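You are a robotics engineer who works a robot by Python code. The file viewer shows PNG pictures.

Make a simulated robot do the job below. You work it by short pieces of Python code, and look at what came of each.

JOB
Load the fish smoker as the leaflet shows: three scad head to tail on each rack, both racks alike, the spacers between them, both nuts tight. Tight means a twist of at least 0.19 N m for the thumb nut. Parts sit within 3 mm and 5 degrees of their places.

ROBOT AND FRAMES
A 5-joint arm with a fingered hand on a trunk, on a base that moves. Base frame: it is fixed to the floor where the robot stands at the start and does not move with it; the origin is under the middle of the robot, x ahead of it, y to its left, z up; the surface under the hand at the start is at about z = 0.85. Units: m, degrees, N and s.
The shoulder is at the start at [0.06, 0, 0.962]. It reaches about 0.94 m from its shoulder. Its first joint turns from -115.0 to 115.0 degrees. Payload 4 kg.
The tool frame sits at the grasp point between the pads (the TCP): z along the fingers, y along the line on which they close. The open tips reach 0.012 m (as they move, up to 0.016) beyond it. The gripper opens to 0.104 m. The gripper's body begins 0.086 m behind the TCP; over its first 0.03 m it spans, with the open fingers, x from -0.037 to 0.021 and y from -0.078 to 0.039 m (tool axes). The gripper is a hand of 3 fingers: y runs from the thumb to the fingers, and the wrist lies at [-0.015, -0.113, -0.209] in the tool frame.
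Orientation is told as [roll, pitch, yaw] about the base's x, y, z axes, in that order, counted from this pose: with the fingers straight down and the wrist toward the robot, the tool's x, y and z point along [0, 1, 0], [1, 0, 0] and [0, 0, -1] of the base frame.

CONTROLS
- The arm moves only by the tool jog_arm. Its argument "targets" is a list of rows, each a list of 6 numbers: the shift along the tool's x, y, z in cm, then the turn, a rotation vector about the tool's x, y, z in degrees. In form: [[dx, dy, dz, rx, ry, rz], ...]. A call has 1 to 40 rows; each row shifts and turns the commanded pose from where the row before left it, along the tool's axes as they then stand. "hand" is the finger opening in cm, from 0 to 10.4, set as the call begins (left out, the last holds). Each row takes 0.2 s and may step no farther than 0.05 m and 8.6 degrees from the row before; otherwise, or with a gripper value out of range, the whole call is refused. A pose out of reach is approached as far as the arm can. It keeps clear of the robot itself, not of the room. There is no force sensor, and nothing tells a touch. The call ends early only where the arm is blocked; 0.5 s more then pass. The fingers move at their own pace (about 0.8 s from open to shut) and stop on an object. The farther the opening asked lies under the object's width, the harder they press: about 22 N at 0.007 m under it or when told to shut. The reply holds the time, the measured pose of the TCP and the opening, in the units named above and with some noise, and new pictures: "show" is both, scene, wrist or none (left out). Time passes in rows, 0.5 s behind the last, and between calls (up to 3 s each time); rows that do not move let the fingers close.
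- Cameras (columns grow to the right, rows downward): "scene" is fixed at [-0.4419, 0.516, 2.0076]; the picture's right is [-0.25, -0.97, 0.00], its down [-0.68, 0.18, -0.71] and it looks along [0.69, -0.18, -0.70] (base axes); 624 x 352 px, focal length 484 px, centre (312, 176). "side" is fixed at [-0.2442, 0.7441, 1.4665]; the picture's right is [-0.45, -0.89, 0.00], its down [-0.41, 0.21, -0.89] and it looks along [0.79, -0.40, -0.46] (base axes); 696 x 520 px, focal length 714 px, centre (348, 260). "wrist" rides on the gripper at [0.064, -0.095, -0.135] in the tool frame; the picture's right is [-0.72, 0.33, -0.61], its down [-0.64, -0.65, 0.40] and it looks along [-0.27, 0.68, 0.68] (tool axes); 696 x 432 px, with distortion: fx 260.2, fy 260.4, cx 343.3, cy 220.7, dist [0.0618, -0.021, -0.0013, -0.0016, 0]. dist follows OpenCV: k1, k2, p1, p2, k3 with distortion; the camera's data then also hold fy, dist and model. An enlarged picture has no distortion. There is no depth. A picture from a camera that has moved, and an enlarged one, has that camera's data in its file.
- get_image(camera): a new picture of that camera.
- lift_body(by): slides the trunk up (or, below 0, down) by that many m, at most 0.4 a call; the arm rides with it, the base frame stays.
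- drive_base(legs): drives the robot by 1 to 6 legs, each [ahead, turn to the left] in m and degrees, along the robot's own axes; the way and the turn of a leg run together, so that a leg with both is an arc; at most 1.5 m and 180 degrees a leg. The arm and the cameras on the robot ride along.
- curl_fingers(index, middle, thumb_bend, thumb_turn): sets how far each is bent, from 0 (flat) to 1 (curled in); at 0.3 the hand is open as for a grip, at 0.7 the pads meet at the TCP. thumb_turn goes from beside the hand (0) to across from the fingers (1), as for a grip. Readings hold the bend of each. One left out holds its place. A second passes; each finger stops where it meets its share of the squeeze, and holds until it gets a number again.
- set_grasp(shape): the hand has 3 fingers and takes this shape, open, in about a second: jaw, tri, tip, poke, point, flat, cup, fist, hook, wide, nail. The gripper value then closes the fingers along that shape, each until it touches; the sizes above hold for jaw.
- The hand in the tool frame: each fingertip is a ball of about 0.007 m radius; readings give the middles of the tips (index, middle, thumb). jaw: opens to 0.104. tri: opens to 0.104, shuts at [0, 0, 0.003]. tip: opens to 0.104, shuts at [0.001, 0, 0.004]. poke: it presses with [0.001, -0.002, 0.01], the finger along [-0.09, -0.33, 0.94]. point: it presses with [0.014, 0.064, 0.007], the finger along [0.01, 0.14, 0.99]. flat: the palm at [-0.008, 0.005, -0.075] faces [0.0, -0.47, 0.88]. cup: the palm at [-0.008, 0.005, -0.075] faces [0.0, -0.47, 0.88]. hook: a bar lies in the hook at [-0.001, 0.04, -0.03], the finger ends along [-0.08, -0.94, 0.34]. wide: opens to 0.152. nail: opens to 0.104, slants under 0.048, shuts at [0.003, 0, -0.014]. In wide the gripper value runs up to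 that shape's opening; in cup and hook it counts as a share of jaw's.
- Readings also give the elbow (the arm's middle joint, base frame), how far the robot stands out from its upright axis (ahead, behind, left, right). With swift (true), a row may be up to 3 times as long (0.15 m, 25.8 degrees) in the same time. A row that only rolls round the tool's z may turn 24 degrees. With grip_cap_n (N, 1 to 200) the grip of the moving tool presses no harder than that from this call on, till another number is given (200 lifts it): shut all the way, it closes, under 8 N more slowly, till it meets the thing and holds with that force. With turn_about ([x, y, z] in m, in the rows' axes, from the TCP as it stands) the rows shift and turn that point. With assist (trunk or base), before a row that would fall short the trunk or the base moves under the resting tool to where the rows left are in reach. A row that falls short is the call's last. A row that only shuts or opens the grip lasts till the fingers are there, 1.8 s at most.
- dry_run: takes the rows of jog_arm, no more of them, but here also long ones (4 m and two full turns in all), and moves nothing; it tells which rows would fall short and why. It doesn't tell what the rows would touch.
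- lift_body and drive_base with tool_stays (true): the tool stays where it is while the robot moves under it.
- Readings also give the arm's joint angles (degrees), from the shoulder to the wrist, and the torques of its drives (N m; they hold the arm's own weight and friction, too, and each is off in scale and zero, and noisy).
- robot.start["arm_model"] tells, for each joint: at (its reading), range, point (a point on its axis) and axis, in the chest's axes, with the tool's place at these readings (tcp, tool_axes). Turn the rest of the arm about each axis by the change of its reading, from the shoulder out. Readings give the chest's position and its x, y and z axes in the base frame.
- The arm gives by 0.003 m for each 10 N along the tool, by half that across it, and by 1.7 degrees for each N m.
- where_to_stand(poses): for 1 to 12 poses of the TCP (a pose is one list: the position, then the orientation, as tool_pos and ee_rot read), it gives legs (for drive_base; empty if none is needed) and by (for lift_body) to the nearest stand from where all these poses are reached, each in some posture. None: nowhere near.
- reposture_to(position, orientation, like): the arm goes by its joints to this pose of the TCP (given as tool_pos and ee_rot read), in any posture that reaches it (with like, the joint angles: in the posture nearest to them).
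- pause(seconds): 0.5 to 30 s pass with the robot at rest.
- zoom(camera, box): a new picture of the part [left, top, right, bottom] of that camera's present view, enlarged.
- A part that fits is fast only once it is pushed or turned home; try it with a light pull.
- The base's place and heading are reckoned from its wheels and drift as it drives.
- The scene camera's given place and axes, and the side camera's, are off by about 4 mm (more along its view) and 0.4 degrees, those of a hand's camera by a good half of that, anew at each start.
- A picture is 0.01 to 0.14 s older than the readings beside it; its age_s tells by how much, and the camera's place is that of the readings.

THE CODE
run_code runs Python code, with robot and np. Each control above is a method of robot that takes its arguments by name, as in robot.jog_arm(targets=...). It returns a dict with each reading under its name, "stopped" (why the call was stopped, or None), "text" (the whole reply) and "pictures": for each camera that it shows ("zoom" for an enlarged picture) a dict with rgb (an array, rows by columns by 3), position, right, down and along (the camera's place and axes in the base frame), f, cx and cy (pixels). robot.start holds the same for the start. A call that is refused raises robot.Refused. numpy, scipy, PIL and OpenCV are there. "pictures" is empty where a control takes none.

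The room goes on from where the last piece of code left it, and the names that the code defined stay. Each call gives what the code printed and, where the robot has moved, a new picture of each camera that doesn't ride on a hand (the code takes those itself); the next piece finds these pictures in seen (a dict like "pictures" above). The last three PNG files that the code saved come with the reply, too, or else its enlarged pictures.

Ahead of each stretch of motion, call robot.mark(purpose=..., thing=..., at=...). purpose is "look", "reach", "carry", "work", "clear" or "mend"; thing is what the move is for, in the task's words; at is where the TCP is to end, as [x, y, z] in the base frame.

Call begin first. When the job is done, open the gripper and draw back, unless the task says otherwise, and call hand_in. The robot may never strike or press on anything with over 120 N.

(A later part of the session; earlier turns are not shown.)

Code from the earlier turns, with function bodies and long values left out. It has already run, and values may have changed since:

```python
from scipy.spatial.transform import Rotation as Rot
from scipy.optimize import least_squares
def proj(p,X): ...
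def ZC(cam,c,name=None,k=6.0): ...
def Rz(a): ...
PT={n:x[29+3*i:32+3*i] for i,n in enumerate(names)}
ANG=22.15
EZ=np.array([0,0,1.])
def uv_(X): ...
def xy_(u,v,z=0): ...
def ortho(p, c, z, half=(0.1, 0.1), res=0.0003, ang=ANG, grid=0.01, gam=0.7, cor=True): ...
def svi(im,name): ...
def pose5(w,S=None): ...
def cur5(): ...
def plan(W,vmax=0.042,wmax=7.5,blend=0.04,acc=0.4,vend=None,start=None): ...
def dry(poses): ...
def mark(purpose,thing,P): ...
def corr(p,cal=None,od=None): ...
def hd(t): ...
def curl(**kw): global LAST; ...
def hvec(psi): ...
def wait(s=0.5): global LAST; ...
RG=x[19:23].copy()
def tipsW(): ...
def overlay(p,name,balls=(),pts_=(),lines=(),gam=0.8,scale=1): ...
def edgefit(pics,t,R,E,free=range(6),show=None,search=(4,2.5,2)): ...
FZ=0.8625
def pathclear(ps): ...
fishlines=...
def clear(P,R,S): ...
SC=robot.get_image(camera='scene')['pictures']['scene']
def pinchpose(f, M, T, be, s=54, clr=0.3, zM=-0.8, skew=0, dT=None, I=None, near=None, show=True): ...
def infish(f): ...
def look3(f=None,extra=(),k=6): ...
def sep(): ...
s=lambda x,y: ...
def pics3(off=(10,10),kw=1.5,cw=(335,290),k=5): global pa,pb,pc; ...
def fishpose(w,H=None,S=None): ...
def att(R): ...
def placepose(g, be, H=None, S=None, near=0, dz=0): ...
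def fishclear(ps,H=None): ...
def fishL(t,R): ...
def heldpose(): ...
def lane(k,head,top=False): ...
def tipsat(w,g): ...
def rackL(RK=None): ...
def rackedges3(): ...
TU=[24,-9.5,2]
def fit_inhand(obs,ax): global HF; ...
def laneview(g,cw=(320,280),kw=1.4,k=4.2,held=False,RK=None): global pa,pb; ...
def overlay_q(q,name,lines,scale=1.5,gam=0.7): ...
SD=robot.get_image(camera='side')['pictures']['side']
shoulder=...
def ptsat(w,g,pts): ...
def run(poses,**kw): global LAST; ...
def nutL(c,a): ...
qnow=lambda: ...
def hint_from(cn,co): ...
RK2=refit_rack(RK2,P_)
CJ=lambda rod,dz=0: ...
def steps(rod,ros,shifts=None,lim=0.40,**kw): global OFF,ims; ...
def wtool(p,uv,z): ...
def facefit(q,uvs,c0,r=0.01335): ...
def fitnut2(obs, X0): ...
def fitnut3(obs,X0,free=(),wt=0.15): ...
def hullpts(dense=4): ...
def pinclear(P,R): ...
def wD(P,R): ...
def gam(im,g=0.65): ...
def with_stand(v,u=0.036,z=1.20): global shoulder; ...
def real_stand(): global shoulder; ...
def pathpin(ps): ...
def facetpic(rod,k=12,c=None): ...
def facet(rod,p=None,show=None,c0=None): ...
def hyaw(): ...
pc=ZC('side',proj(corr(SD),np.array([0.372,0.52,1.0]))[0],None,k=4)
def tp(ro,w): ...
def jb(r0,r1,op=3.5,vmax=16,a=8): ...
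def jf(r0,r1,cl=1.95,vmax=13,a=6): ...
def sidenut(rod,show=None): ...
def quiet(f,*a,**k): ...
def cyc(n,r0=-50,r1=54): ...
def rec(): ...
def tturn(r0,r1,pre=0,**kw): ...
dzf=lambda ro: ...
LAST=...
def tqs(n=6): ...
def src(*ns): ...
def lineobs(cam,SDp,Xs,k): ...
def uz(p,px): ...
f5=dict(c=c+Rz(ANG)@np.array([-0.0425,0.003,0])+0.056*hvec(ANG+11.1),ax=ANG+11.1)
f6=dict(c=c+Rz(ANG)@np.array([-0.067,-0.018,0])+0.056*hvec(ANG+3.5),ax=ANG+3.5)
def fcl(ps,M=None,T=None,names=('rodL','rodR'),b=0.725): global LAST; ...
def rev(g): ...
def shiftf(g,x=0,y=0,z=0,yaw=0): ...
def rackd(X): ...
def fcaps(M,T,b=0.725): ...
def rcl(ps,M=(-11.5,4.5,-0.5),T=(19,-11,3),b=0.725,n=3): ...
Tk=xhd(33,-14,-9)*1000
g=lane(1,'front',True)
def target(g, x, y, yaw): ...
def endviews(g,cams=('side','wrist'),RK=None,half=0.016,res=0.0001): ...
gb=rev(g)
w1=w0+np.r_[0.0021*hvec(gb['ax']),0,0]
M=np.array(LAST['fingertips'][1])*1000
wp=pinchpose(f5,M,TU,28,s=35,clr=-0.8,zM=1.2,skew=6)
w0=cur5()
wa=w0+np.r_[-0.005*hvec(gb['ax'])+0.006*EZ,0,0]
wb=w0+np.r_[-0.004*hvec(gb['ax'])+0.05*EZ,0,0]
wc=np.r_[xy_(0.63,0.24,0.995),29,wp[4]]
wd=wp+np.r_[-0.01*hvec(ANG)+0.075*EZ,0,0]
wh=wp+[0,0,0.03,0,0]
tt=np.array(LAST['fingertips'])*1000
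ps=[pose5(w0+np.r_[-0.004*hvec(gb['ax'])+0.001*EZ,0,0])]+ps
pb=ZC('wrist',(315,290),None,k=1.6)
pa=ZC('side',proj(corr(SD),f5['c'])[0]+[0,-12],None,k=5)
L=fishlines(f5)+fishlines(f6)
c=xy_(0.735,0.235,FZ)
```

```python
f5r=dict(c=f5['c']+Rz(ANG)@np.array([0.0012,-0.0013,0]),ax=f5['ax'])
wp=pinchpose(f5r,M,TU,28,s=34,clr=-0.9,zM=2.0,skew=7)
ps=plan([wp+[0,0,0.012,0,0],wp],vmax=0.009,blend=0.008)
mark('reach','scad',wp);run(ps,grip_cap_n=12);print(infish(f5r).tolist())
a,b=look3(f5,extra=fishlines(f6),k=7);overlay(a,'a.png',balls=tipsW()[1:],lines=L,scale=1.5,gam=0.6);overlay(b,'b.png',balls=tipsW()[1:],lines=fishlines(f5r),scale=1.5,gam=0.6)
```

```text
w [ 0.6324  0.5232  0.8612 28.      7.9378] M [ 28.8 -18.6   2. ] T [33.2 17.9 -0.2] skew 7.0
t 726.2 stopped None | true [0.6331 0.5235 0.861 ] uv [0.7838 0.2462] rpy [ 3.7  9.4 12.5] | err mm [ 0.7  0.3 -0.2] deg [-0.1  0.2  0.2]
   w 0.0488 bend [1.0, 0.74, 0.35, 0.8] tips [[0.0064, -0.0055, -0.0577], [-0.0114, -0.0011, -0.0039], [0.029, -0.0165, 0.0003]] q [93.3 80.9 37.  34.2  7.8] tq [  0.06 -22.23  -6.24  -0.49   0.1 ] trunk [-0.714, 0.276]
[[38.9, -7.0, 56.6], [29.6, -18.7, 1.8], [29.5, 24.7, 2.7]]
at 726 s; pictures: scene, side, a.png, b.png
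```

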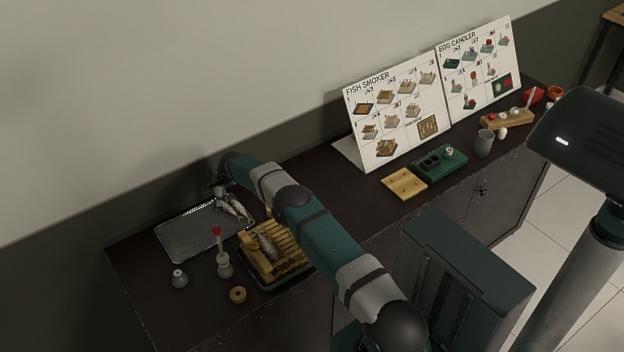

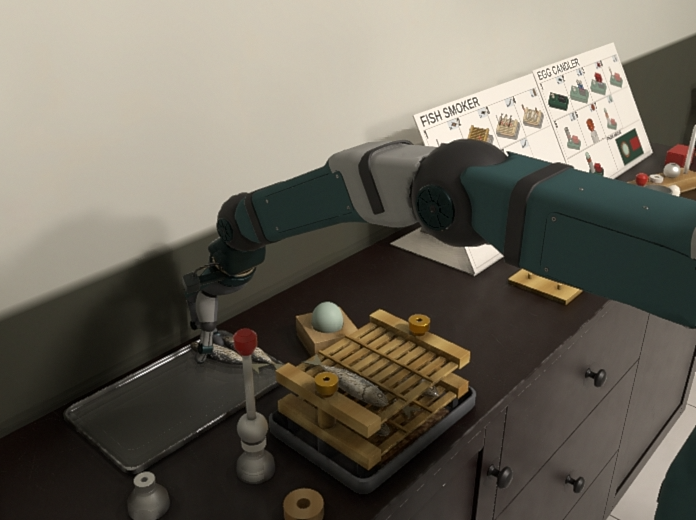

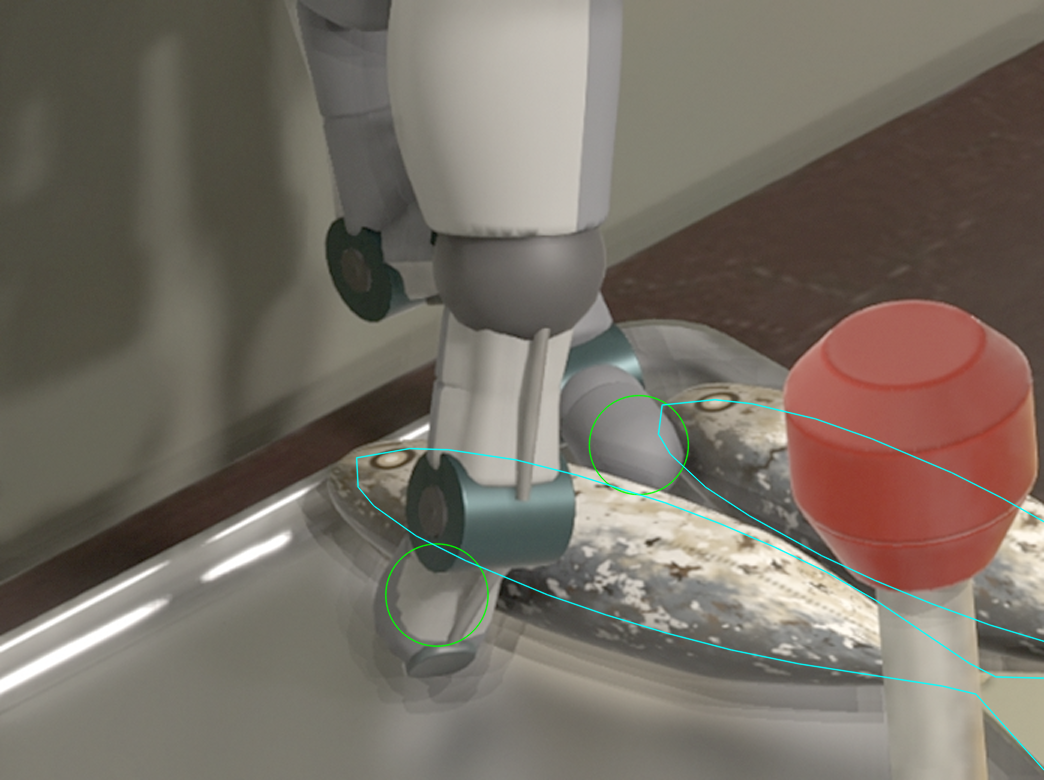

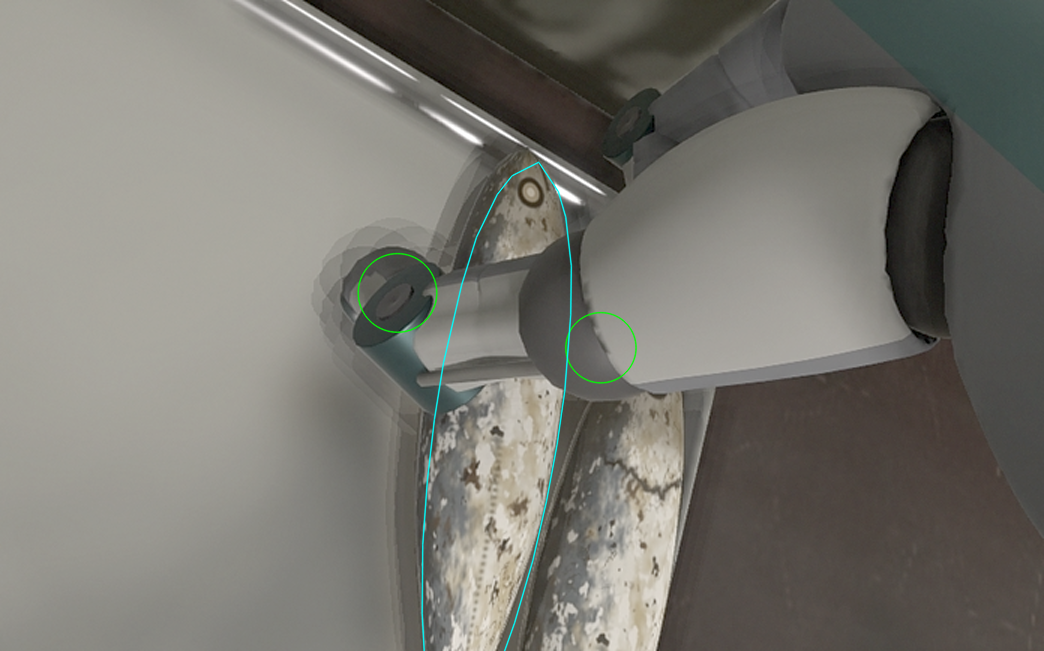

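```python
curl(thumb_bend=0.70,thumb_turn=0.915);sep();wait(0.5);sep();print(infish(f5r).tolist())
a,b=look3(f5,k=7);overlay(a,'a.png',balls=tipsW()[1:],lines=L,scale=1.5,gam=0.6);overlay(b,'b.png',balls=tipsW()[1:],lines=fishlines(f5r),scale=1.5,gam=0.6)
```

```text
bend [1.0, 0.73, 0.7, 0.9] w 0.0482 stopped None tips [[0.0064, -0.0055, -0.0577], [-0.01, 0.0024, -0.0011], [0.022, -0.0137, 0.0025]]
   x,h,d [[6.4, 30.3, -49.4], [-10.0, 2.6, 0.6], [22.0, -12.4, -6.2]]
   sep 36.0 tips [[6.4, -5.5, -57.7], [-10.0, 2.4, -1.1], [22.0, -13.7, 2.5]] tq [ -0.53 -20.66  -5.69  -0.33   0.11]
t 727.8 bend [1.0, 0.73, 0.7, 0.9] x,h,d [[6.4, 30.3, -49.4], [-10.0, 2.6, 0.6], [22.0, -12.4, -6.2]]
   sep 36.0 tips [[6.4, -5.5, -57.7], [-10.0, 2.4, -1.1], [22.0, -13.7, 2.5]] tq [ -0.42 -20.    -5.29  -0.41   0.2 ]
[[37.9, -8.2, 60.2], [32.1, -19.6, 2.2], [28.4, 16.2, 3.2]]
at 728 s; pictures: scene, side, a.png, b.png
```

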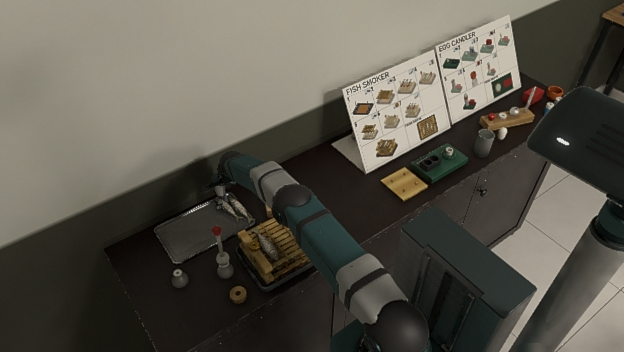

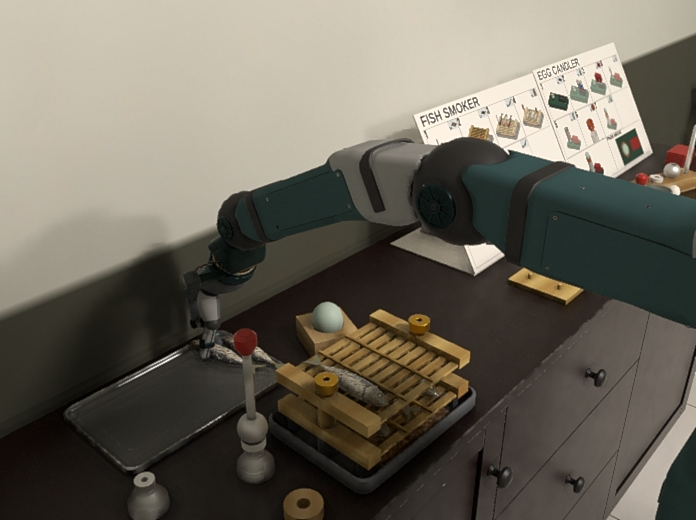

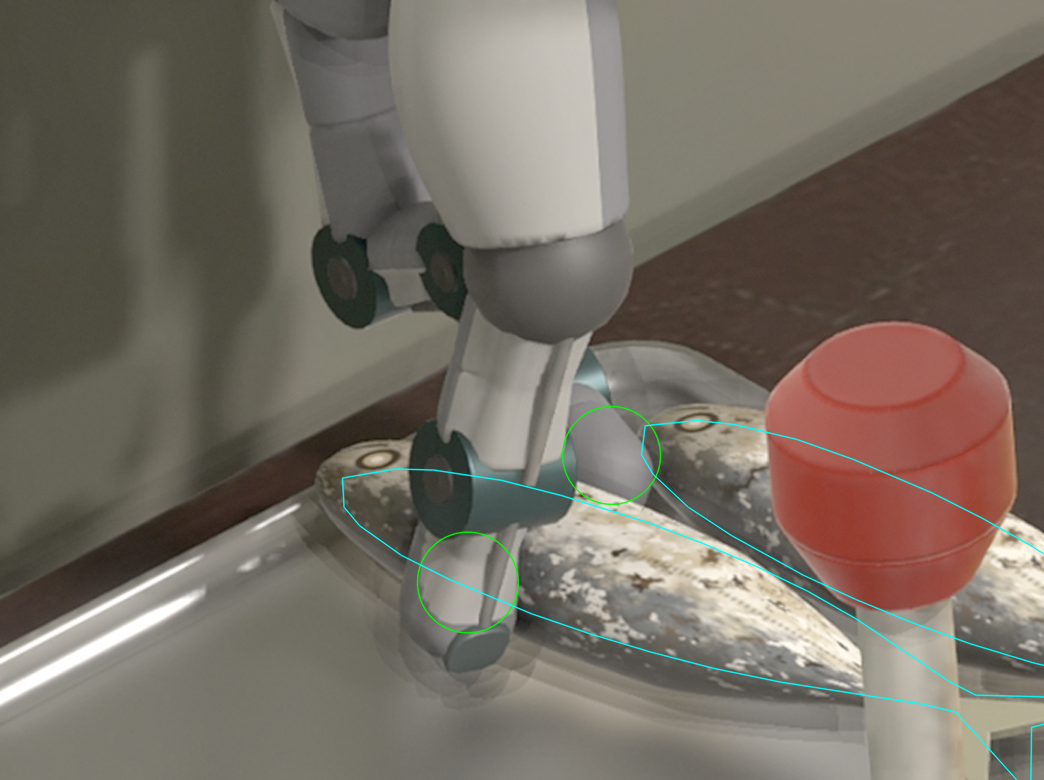

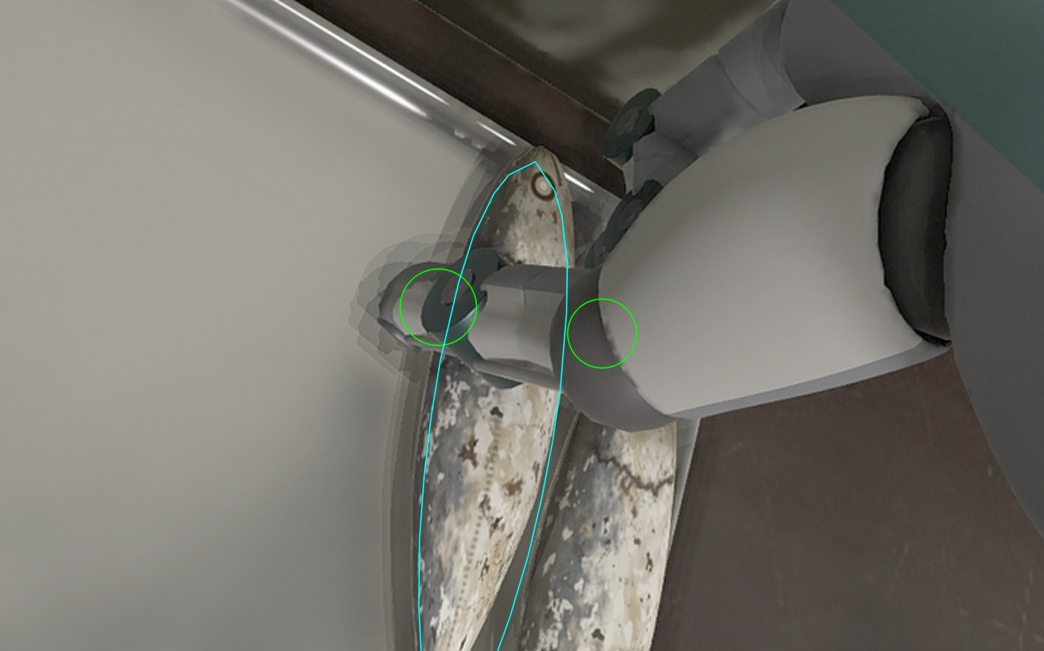

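```python
w0=cur5();wl=w0+np.r_[0.05*EZ+Rz(ANG)@np.array([-0.012,0.003,0]),0,0]
ps=plan([w0+[0,0,0.02,0,0],wl],vmax=0.012,acc=0.3,blend=0.015);mark('carry','scad',lane(-1,'front',True)['c']);run(ps);sep()
pics3(off=(20,15),kw=1.2,cw=(325,300),k=5)
```

```text
t 729.9 stopped None | true [0.6203 0.5211 0.9104] uv [0.7709 0.2487] rpy [ 3.8  9.2 12.5] | err mm [ 0.1 -0.4 -0.8] deg [ 0. -0. -0.]
   w 0.0476 bend [1.0, 0.72, 0.7, 0.9] tips [[0.0064, -0.0055, -0.0577], [-0.0102, 0.0036, -0.0004], [0.0221, -0.011, 0.0032]] q [93.1 70.8 49.  32.2  8. ] tq [  0.34 -22.51  -6.91  -0.37   0.13] trunk [-0.714, 0.276]
   sep 35.6 tips [[6.4, -5.5, -57.7], [-10.2, 3.6, -0.4], [22.1, -11.0, 3.2]] tq [  0.34 -22.51  -6.91  -0.37   0.13]
at 730 s; pictures: scene, side, a.png, b.png
```

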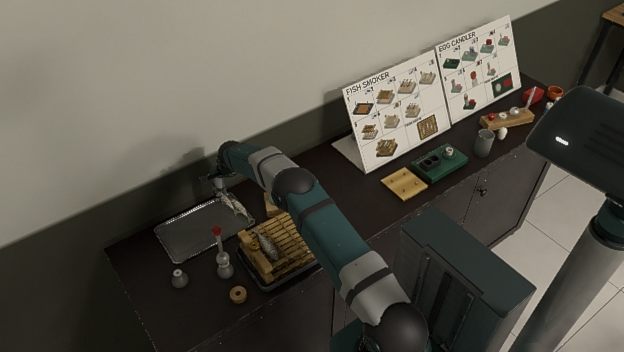

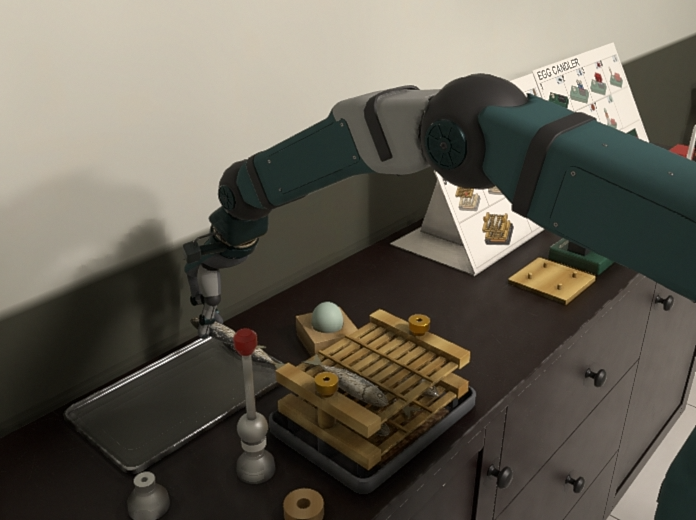

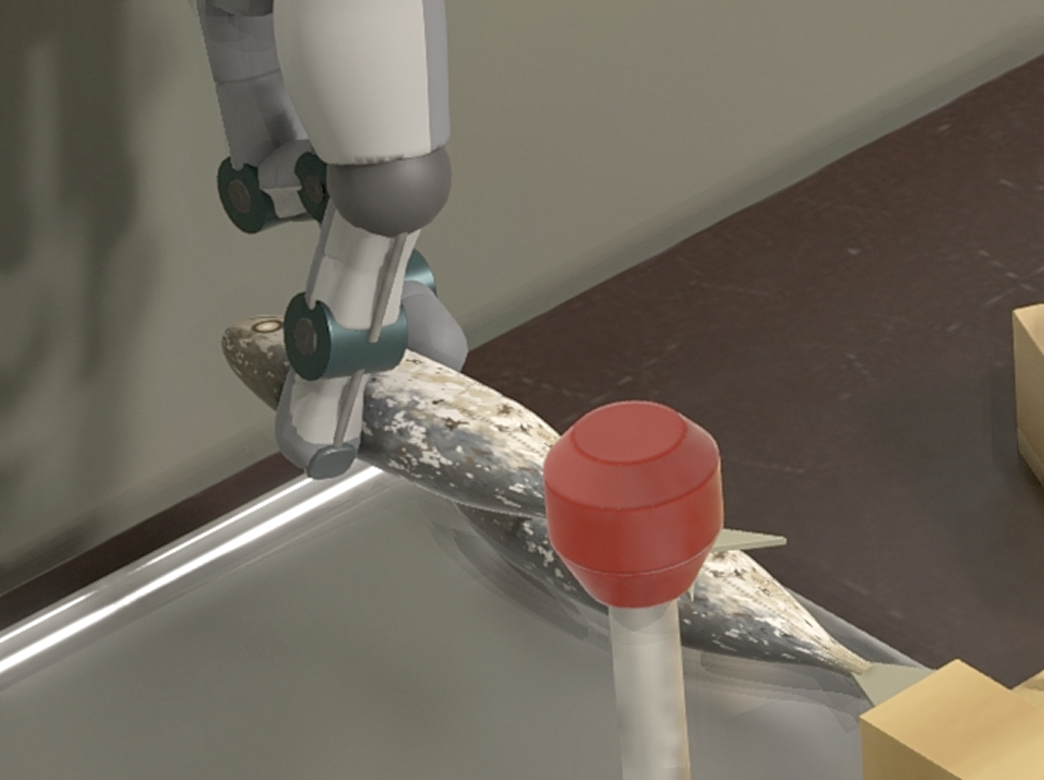

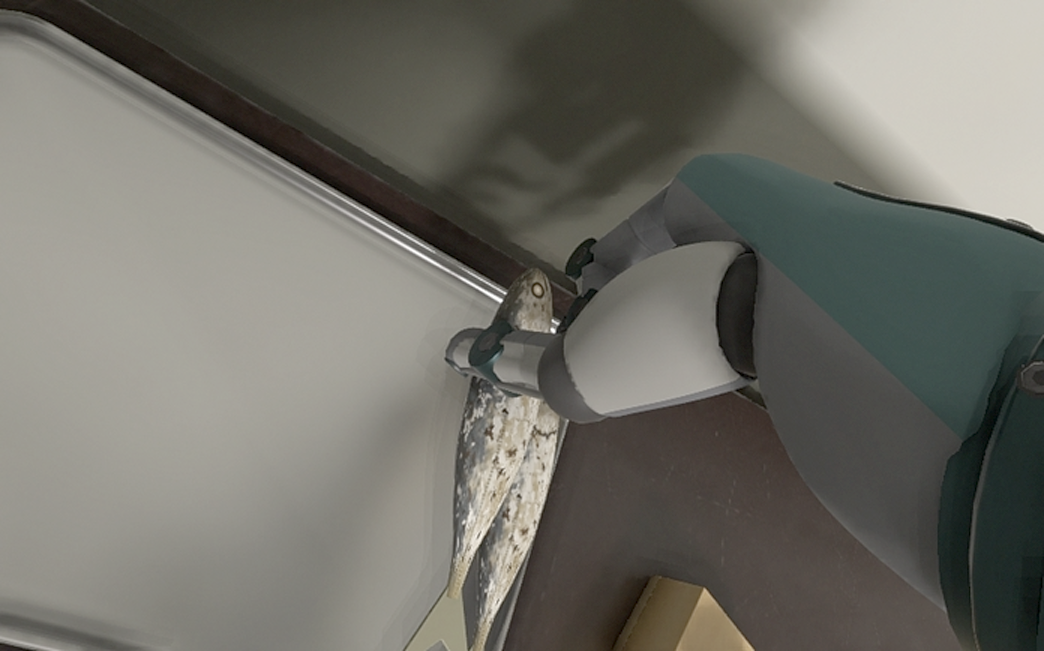

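```python
overlay(pc,'c.png',scale=1.5,gam=0.7)
qa,qb=corr(pa),corr(pb)
obs=[('eye',qa,s(266,325)),('nose',qa,s(223,338)),('tr',qa,s(786,542)),('tl',qa,s(693,600)),('nose',qb,s(536,267)),('eye',qb,s(538,290)),('notch',qb,s(441,639)),('ped',qb,s(456,595))]
fit_inhand(obs,ANG+10)
t,R=heldpose();overlay(pc,'c.png',scale=1.5,gam=0.7,lines=fishL(t,R))
```

```text
res [-1.   1.6  4.3 -3.7  0.1 -0.2  2.3 -1.9 -2.4  0.6 -4.2 -1.8 -0.6 -1.9 -3.7 -3. ]
fish uv [0.7418 0.2544 0.9041] att [ 6.5 -2.5  4.9] tips [[35.5, -2.1, 63.3], [29.0, -19.2, 5.8], [24.0, 16.0, 3.9]]
at 730 s; pictures: c.png
```

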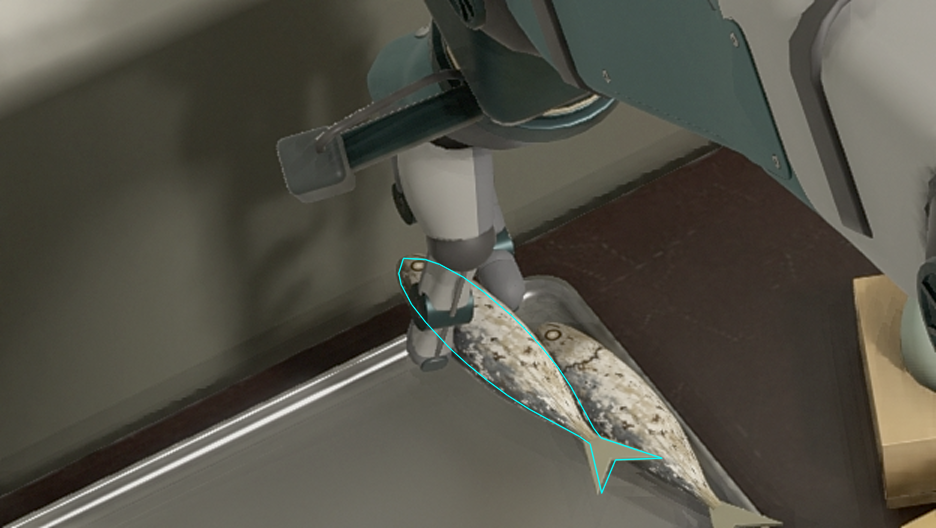

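```python
g=lane(-1,'front',True);PS=0.0265
gt=target(g,4.5,-2.8,-2.3)
tt=np.array(LAST['fingertips'])*1000
for be in (-26,-29,-32):
    w=placepose(gt,be,near=-165,dz=0.003);t,R=fishpose(w);print(be,w.round(4),((att(R)-[g['ax'],0,0]+180)%360-180).round(1),((t-g['c'])@Rz(g['ax'])*1000).round(1),tipsat(w,g)[1:].tolist(),clear(*pose5(w),shoulder()))
    print(rcl([pose5(w)],M=tt[1],T=tt[2]),rcl([pose5(w)],M=tt[1],T=Tk))
wq=placepose(gt,-30,near=-165,dz=0.003);wh=wq+[0,0,0.027,0,0]
W=[np.r_[xy_(0.745,0.24,0.985),27,5],np.r_[xy_(0.63,0.195,1.04),0,-80],np.r_[xy_(0.485,0.158,1.025),-29,wq[4]+4],wh]
ps=plan(W,vmax=0.036,wmax=8.0,blend=0.05,acc=0.3);pathclear(ps);fishclear(ps);pathpin(ps);dry(ps)
```

```text
-26 [   0.3766    0.3356    0.9478  -26.     -167.3404] [-2.4 -0.8  7.3] [ 4.5 -1.7  2.6] [[32.6, -22.7, 6.4], [29.1, 12.7, 8.9]] (0.029, 'thumb', 'rodR', 'D', 0.532, 'q6', 74)
[('Mball', 'div', np.float64(5.2)), ('Tball', 'rail', np.float64(7.6)), ('Tprox', 'rodR', np.float64(11.4))] [('Ttip', 'rodR', np.float64(3.4)), ('Tball', 'rail', np.float64(4.1)), ('Mball', 'div', np.float64(5.2))]
-29 [   0.3769    0.3357    0.9479  -29.     -166.8684] [-2.8 -3.8  7.2] [ 4.6 -1.5  1.2] [[32.3, -22.7, 6.5], [28.9, 12.7, 8.7]] (0.027, 'thumb', 'rodR', 'D', 0.545, 'q6', 78)
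[('Mball', 'div', np.float64(5.3)), ('Tball', 'rail', np.float64(7.5)), ('Tprox', 'rodR', np.float64(10.3))] [('Ttip', 'rodR', np.float64(2.4)), ('Tball', 'rail', np.float64(3.8)), ('Tprox', 'rodR', np.float64(4.7))]
-32 [   0.3772    0.3358    0.948   -32.     -166.3851] [-3.2 -6.8  7.2] [ 4.7 -1.3 -0.1] [[32.0, -22.7, 6.6], [28.7, 12.7, 8.6]] (0.026, 'thumb', 'rodR', 'D', 0.557, 'q6', 82)
[('Mball', 'div', np.float64(5.4)), ('Tball', 'rail', np.float64(7.4)), ('Tprox', 'rodR', np.float64(9.3))] [('Ttip', 'rodR', np.float64(1.5)), ('Tprox', 'rodR', np.float64(3.4)), ('Tball', 'rail', np.float64(3.5))]
clearance (0.05, 'thumb', 'rodR', 'D', 0.548, 'q6', 82) max D 0.66 q6 38 86
fish clearance (np.float64(0.011907345470735518), 'rodR', np.float64(0.9527)) lowest 0.8997
pin clearance mm 101.1 max D 0.66
27 rows: every row is in reach
at 730 s; pictures: scene, side
```

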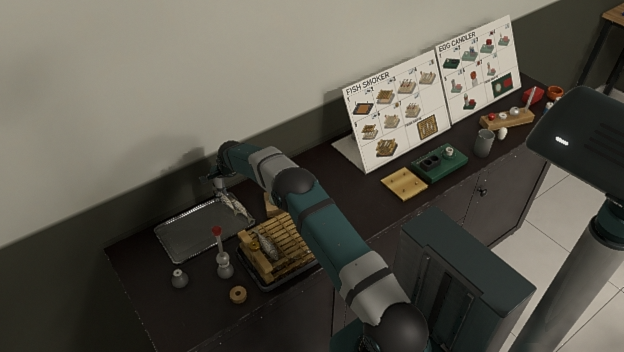

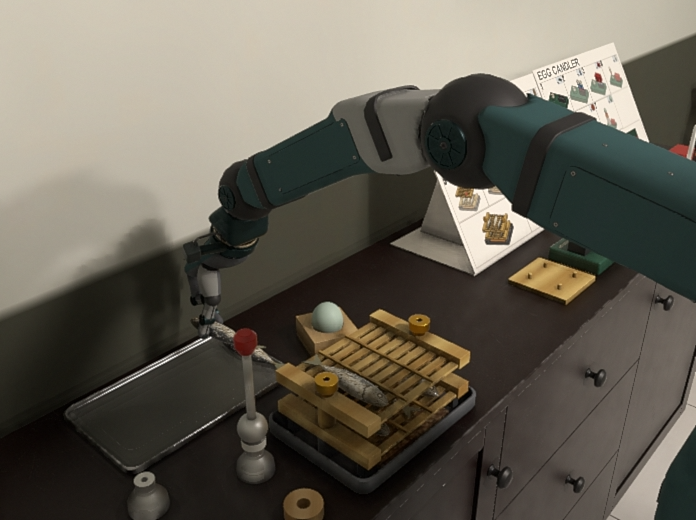

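```python
wq=placepose(gt,-26,near=-165,dz=0.003);wh=wq+[0,0,0.027,0,0]
W=[np.r_[xy_(0.745,0.24,0.985),27,5],np.r_[xy_(0.63,0.195,1.04),0,-80],np.r_[xy_(0.485,0.158,1.025),-25,wq[4]+4],wh]
ps=plan(W,vmax=0.036,wmax=8.0,blend=0.05,acc=0.3);pathclear(ps);fishclear(ps)
if dry(ps):
    mark('carry','scad',wq);run(ps);sep()
laneview(g,held=True,RK=RK2,kw=1.2,cw=(325,290))
```

```text
clearance (0.052, 'thumb', 'rodR', 'D', 0.532, 'q6', 76) max D 0.66 q6 38 81
fish clearance (np.float64(0.012549630306562904), 'rodR', np.float64(0.9589)) lowest 0.8996
27 rows: every row is in reach
t 735.7 stopped None | true [0.3769 0.3357 0.9744] uv [0.4757 0.1688] rpy [   5.7   11.2 -178.3] | err mm [ 0.3  0.1 -0.4] deg [-0.1  0.3 -0.1]
   w 0.0474 bend [1.0, 0.72, 0.7, 0.9] tips [[0.0064, -0.0055, -0.0577], [-0.0102, 0.0036, -0.0004], [0.0224, -0.0088, 0.0015]] q [ 100.    42.6   92.9   70.8 -167.2] tq [  0.75 -16.82  -4.85   0.48   0.05] trunk [-0.714, 0.276]
   sep 34.9 tips [[6.4, -5.5, -57.7], [-10.2, 3.6, -0.4], [22.4, -8.8, 1.5]] tq [  0.75 -16.82  -4.85   0.48   0.05]
at 736 s; pictures: scene, side, a.png, b.png
```

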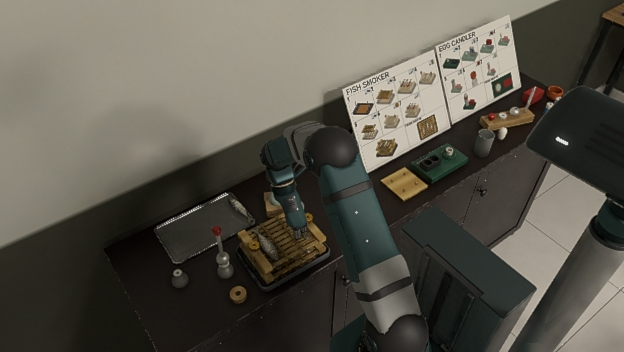

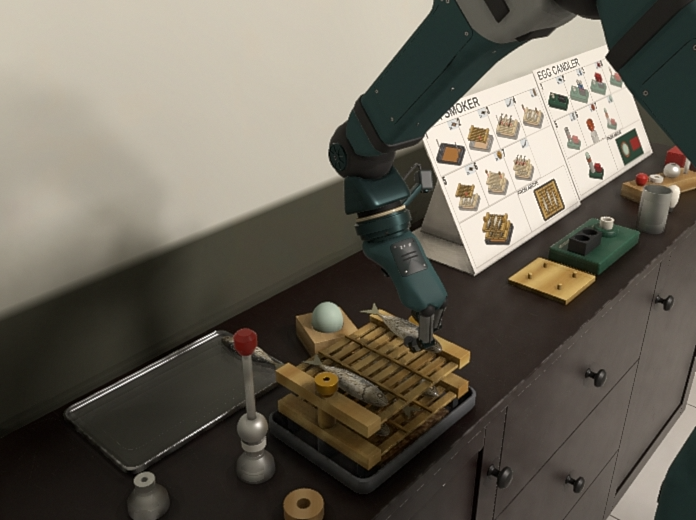

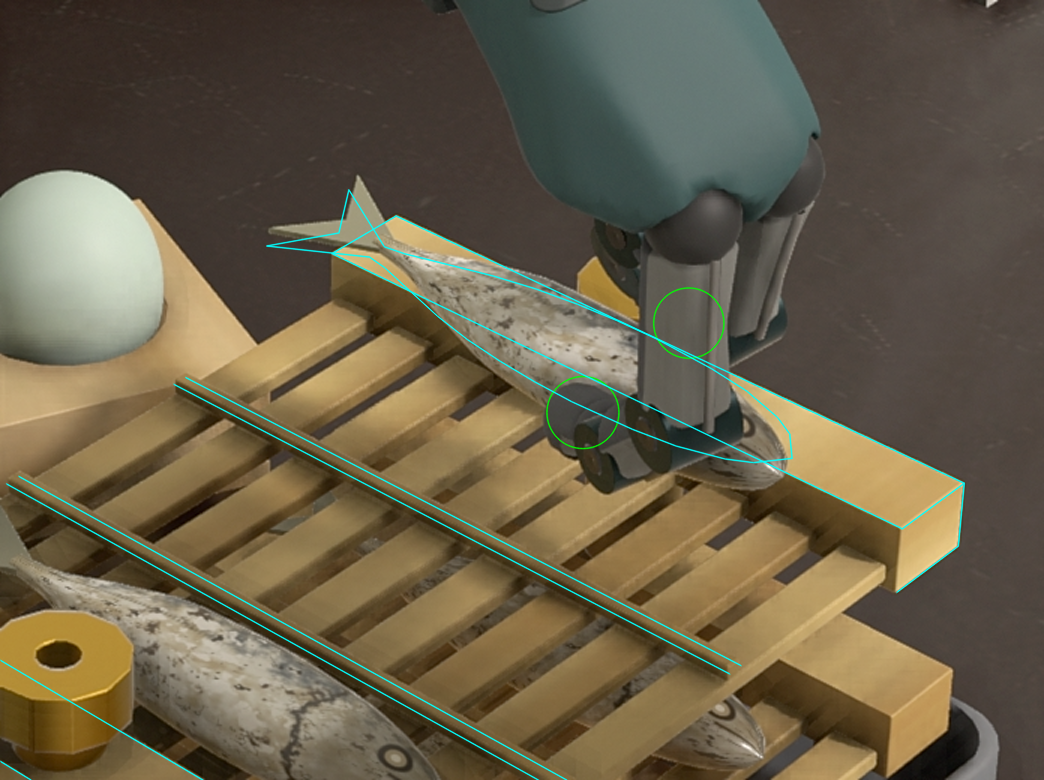

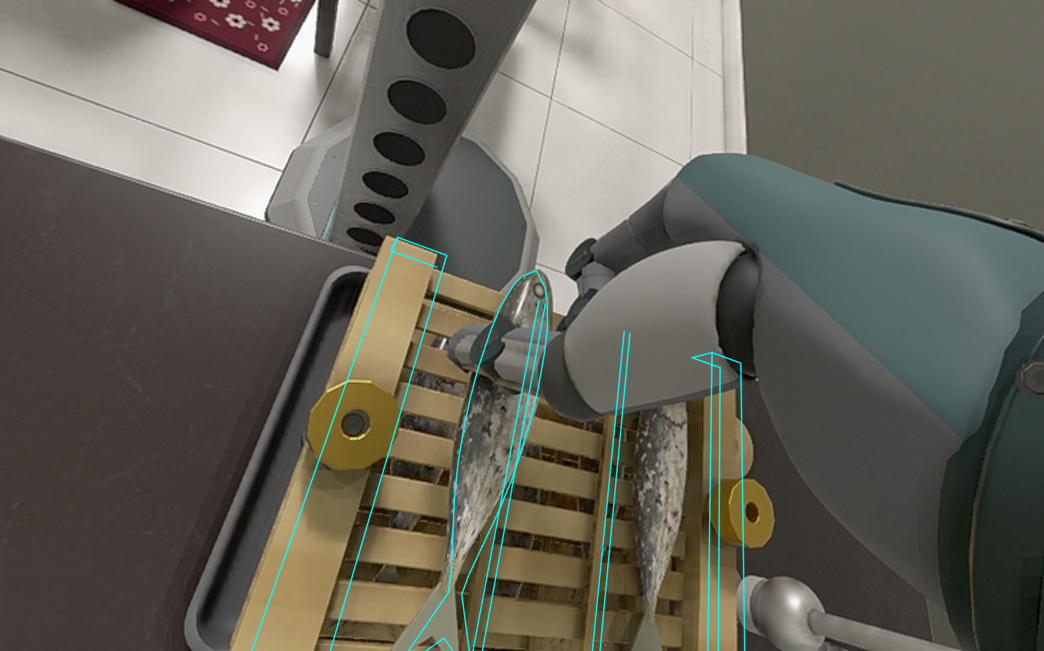

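```python
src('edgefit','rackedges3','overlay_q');print(RG)
def autofix6(p,RK,shift=(0,0,0),search=(8,6,4,3,2),free=[0,1,2,3,4,5]):
    t,R=edgefit([p],RK[0]+np.array(shift),RK[1],rackedges3(),free=[0,1,5],search=search[:3])
    t,R=edgefit([p],t,R,rackedges3(),free=free,search=search[1:])
    print('apparent rack shift uvz',(uv_(t-RK[0])*1000).round(1))
    Q=RK[1]@R.T;q=dict(corr(p));q['position']=RK[0]+Q@(q['position']-t)
    for k in ('right','down','along'): q[k]=Q@q[k]
    return q
pb=ZC('wrist',(290,330),None,k=1.5)
qb=autofix6(pb,RK2,shift=-0.004*hvec(ANG+90))
overlay_q(qb,'b.png',rackL(RK2)+nutL(np.r_[PT['rodR'][:2],0.9616],EZ)[:1]+nutL(np.r_[PT['rodL'][:2],0.9616],EZ)[:1])
```

```text
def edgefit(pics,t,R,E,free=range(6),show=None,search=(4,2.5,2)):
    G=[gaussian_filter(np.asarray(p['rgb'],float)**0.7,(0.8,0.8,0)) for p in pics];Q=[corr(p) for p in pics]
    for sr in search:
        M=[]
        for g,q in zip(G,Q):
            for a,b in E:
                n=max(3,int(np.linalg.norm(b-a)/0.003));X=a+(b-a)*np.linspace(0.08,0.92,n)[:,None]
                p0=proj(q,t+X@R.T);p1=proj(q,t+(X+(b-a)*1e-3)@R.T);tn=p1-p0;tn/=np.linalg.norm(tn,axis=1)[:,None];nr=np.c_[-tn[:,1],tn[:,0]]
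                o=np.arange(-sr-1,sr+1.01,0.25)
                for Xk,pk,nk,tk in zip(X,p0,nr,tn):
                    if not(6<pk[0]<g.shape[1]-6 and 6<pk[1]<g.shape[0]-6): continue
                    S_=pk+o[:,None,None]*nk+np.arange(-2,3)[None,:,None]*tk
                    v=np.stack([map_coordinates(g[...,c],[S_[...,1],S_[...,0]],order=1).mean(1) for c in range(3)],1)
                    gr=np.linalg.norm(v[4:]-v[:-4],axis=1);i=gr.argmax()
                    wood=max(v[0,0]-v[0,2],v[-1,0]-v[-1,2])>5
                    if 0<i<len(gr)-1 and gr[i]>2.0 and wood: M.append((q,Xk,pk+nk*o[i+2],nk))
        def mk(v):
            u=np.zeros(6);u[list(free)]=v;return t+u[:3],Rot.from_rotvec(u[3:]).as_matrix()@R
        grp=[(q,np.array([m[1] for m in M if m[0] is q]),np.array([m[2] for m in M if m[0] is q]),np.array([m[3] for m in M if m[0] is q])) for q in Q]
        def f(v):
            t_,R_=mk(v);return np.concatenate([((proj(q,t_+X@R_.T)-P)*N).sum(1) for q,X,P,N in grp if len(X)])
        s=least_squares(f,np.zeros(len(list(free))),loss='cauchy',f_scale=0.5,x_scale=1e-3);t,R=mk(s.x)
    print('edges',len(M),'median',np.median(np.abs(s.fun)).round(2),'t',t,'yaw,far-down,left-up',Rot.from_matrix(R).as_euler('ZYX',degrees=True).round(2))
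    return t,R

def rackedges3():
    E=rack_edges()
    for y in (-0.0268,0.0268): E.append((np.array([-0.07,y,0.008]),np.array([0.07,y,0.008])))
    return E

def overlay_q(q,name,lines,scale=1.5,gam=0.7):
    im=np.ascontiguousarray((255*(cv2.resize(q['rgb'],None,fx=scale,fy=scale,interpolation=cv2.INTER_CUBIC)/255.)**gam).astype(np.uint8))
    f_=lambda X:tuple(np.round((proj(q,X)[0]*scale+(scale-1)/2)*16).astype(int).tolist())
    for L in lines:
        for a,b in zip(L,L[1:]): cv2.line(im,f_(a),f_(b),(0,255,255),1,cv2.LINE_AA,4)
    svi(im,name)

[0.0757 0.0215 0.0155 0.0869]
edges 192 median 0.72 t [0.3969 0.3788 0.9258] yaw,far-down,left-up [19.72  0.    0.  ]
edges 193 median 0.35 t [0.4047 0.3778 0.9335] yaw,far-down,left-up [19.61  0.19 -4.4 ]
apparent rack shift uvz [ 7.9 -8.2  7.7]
at 736 s; pictures: b.png
```

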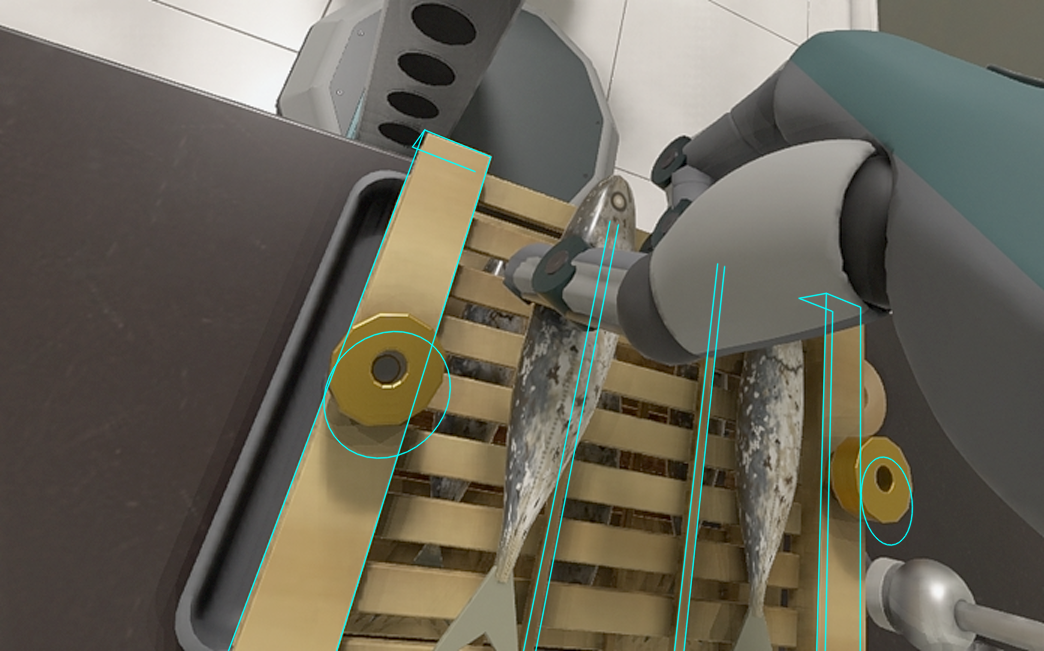

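```python
def camreg(p,pts,lns,RK):
    q0=corr(p)
    def g_(v):
        t=RK[0]+v[:3];R=Rot.from_rotvec(v[3:]).as_matrix()@RK[1];o=[proj(q0,t+R@np.array(X))[0]-uv for X,uv in pts]
        for (y,z),uv in lns:
            a,b=proj(q0,[t+R@[-0.03,y,z],t+R@[0.06,y,z]]);n=np.array([b[1]-a[1],a[0]-b[0]]);o.append([(uv-a)@n/np.linalg.norm(n)])
        return np.r_[np.concatenate(o),v[2]/0.004,v[3:5]/0.02]
    s_=least_squares(g_,np.zeros(6),x_scale=1e-3);v=s_.x;t=RK[0]+v[:3];R=Rot.from_rotvec(v[3:]).as_matrix()@RK[1]
    print('apparent rack shift uvz',(uv_(v[:3])*1000).round(1),'rot',np.degrees(v[3:]).round(2),'res',s_.fun.round(1))
    Q=RK[1]@R.T;q=dict(q0);q['position']=RK[0]+Q@(q['position']-t)
    for k in ('right','down','along'): q[k]=Q@q[k]
    return q
inr=lambda k:RK2[1].T@(np.r_[PT[k][:2],0.9616]-RK2[0])
qb=camreg(pb,[(inr('rodR'),s(388,368)),(inr('rodL'),s(884,478)),((-0.0757,-0.0976,0.0155),s(425,131)),((-0.0757,-0.0762,0.0155),s(491,157))],[((-0.0976,0.0155),s(229,650)),((-0.0762,0.0155),s(337,650)),((0.0976,0.0155),s(862,600))],RK2)
overlay_q(qb,'b.png',rackL(RK2)+nutL(np.r_[PT['rodR'][:2],0.9616],EZ)[:1]+nutL(np.r_[PT['rodL'][:2],0.9616],EZ)[:1])
qa=corr(pa)
obs=[('nose',qa,s(783,474)),('tl',qa,s(358,176)),('tr',qa,s(268,230)),('notch',qa,s(346,219)),('nose',qb,s(616,175)),('notch',qb,s(485,634)),('ped',qb,s(503,580))]
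fit_inhand(obs,ANG+180);t,R=heldpose();print(((t-g['c'])@Rz(g['ax'])*1000).round(1))
pc=ZC('scene',proj(corr(SC),t)[0],None,k=8);overlay(pc,'c.png',scale=1.5,gam=0.7,lines=fishL(t,R));overlay(pa,'a.png',scale=1.5,gam=0.7,lines=fishL(t,R))
```

```text
apparent rack shift uvz [ 1.9 -5.6  0.5] rot [-0.47 -0.22 -0.24] res [ 1.6  0.   0.1  0.8  0.1  0.5 -2.1 -1.3 -1.9  2.3 -0.3  0.1 -0.4 -0.2]
res [ 0.7  0.3 -0.1  0.3  2.6  0.  -0.7  0.7  0.8  0.1  1.3  2.8 -0.6 -0.6]
fish uv [0.5011 0.1603 0.9711] att [-186.9    0.7    6.8] tips [[31.4, 1.2, 62.0], [27.1, -15.7, 4.2], [23.2, 19.0, 3.8]]
[ 6.5 -4.5 31. ]
at 736 s; pictures: b.png, c.png, a.png
```

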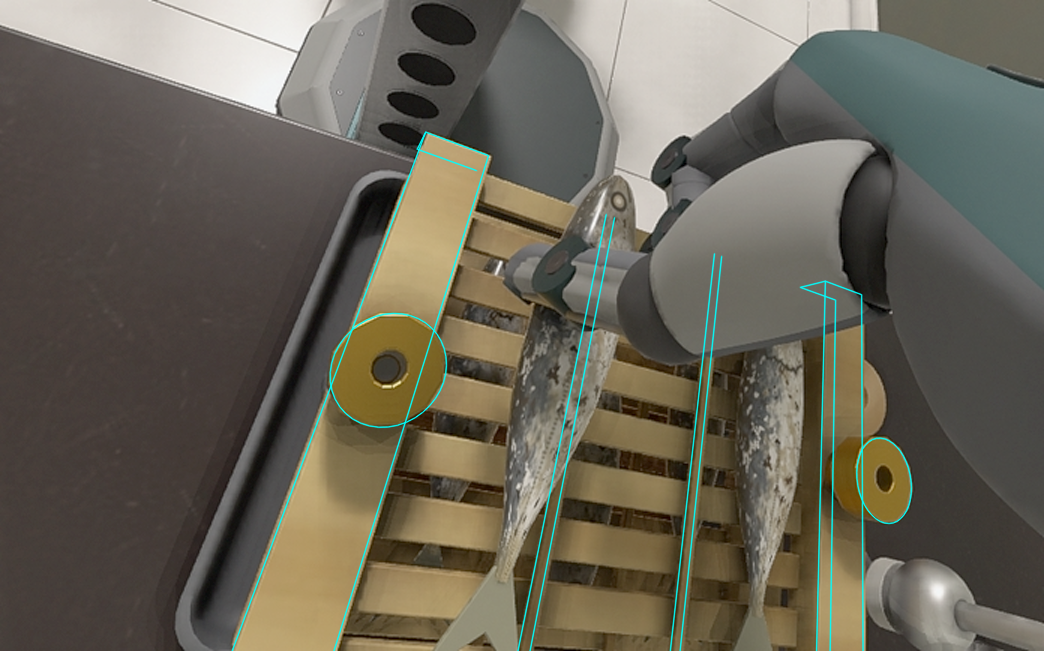

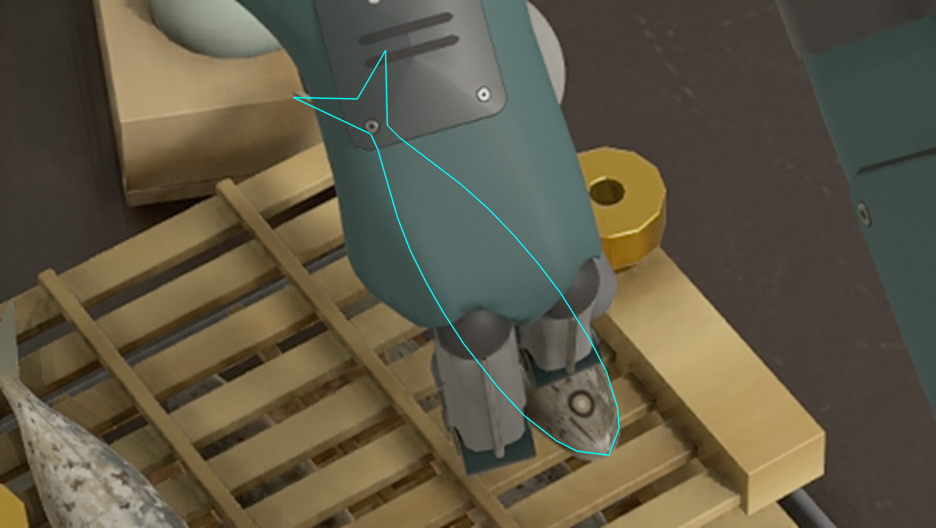

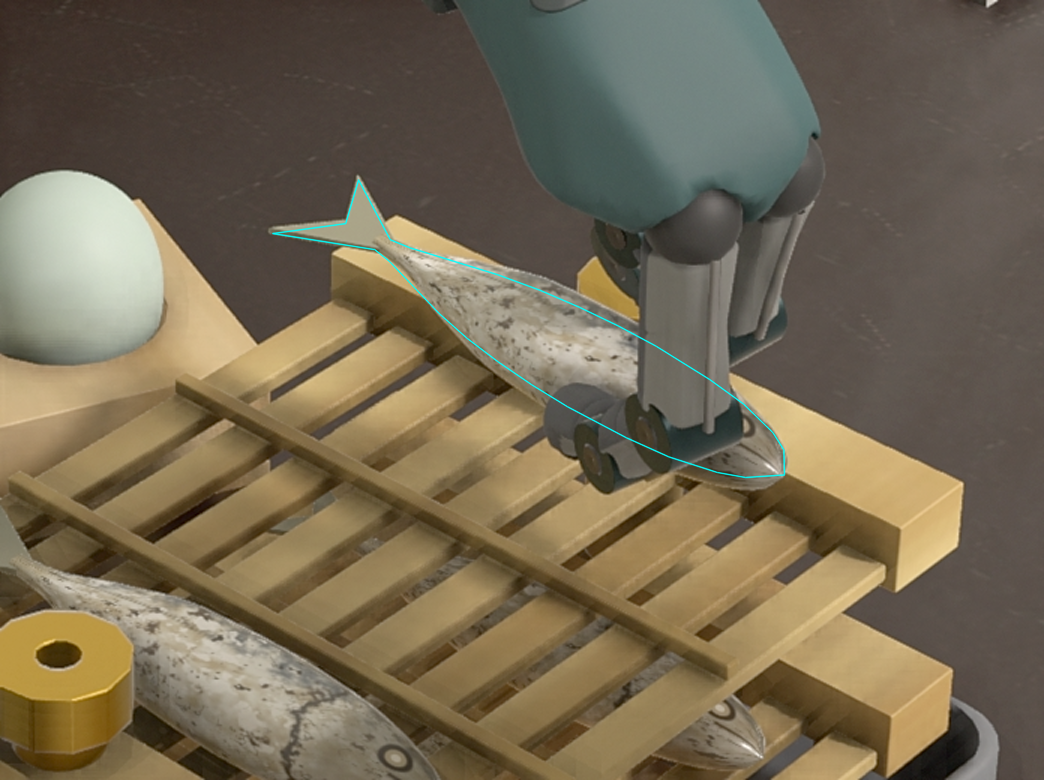

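```python
PS=0.025;gt=target(g,5.7,-3.2,-1.8);tt=np.array(LAST['fingertips'])*1000
wq=placepose(gt,-26.5,near=-167,dz=0.003);t,R=fishpose(wq);print(wq.round(4),((att(R)-[g['ax'],0,0]+180)%360-180).round(1),((t-g['c'])@Rz(g['ax'])*1000).round(1),tipsat(wq,g)[1:].tolist())
print(rcl([pose5(wq)],M=tt[1]-[1.7,0,0],T=tt[2]),rcl([pose5(wq)],M=tt[1],T=Tk))
ps=plan([wq+[0,0,0.012,0,0],wq],vmax=0.009,blend=0.008,acc=0.4)
if wq[4]>-171.5 and dry(ps):
    mark('carry','scad',wq);run(ps);sep();t,R=heldpose();print(((t-g['c'])@Rz(g['ax'])*1000).round(1),((att(R)-[g['ax'],0,0]+180)%360-180).round(1),infish(g).tolist())
    laneview(g,held=True,RK=RK2,kw=1.5,cw=(290,330))
```

```text
[   0.3785    0.3326    0.9469  -26.5    -171.3523] [-1.7  0.6  5. ] [ 5.7 -2.4  3.3] [[32.4, -19.2, 5.8], [29.5, 15.5, 8.5]]
[('Mball', 'div', np.float64(4.7)), ('Tball', 'rail', np.float64(5.0)), ('Tprox', 'rodR', np.float64(9.3))] [('Ttip', 'rodR', np.float64(-1.0)), ('Tball', 'rail', np.float64(1.9)), ('Tprox', 'rodR', np.float64(2.1))]
6 rows: every row is in reach
t 737.2 stopped None | true [0.3784 0.3335 0.9475] uv [0.4762 0.1662] rpy [   3.9   10.9 -175.6] | err mm [-0.2  0.9  0.6] deg [ 0.  -0.2  0.1]
   w 0.0474 bend [1.0, 0.72, 0.7, 0.9] tips [[0.0064, -0.0055, -0.0577], [-0.0102, 0.0036, -0.0004], [0.0224, -0.0088, 0.0015]] q [ 100.8   45.6   92.6   68.1 -171.6] tq [  0.4  -17.23  -4.53   0.53   0.08] trunk [-0.714, 0.276]
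   sep 34.9 tips [[6.4, -5.5, -57.7], [-10.2, 3.6, -0.4], [22.4, -8.8, 1.5]] tq [  0.4  -17.23  -4.53   0.53   0.08]
[ 5.5 -3.4  4. ] [-1.7  0.8  5. ] [[37.6, -8.5, 65.4], [32.2, -20.2, 6.4], [29.3, 14.5, 9.1]]
at 737 s; pictures: scene, side, a.png, b.png
```

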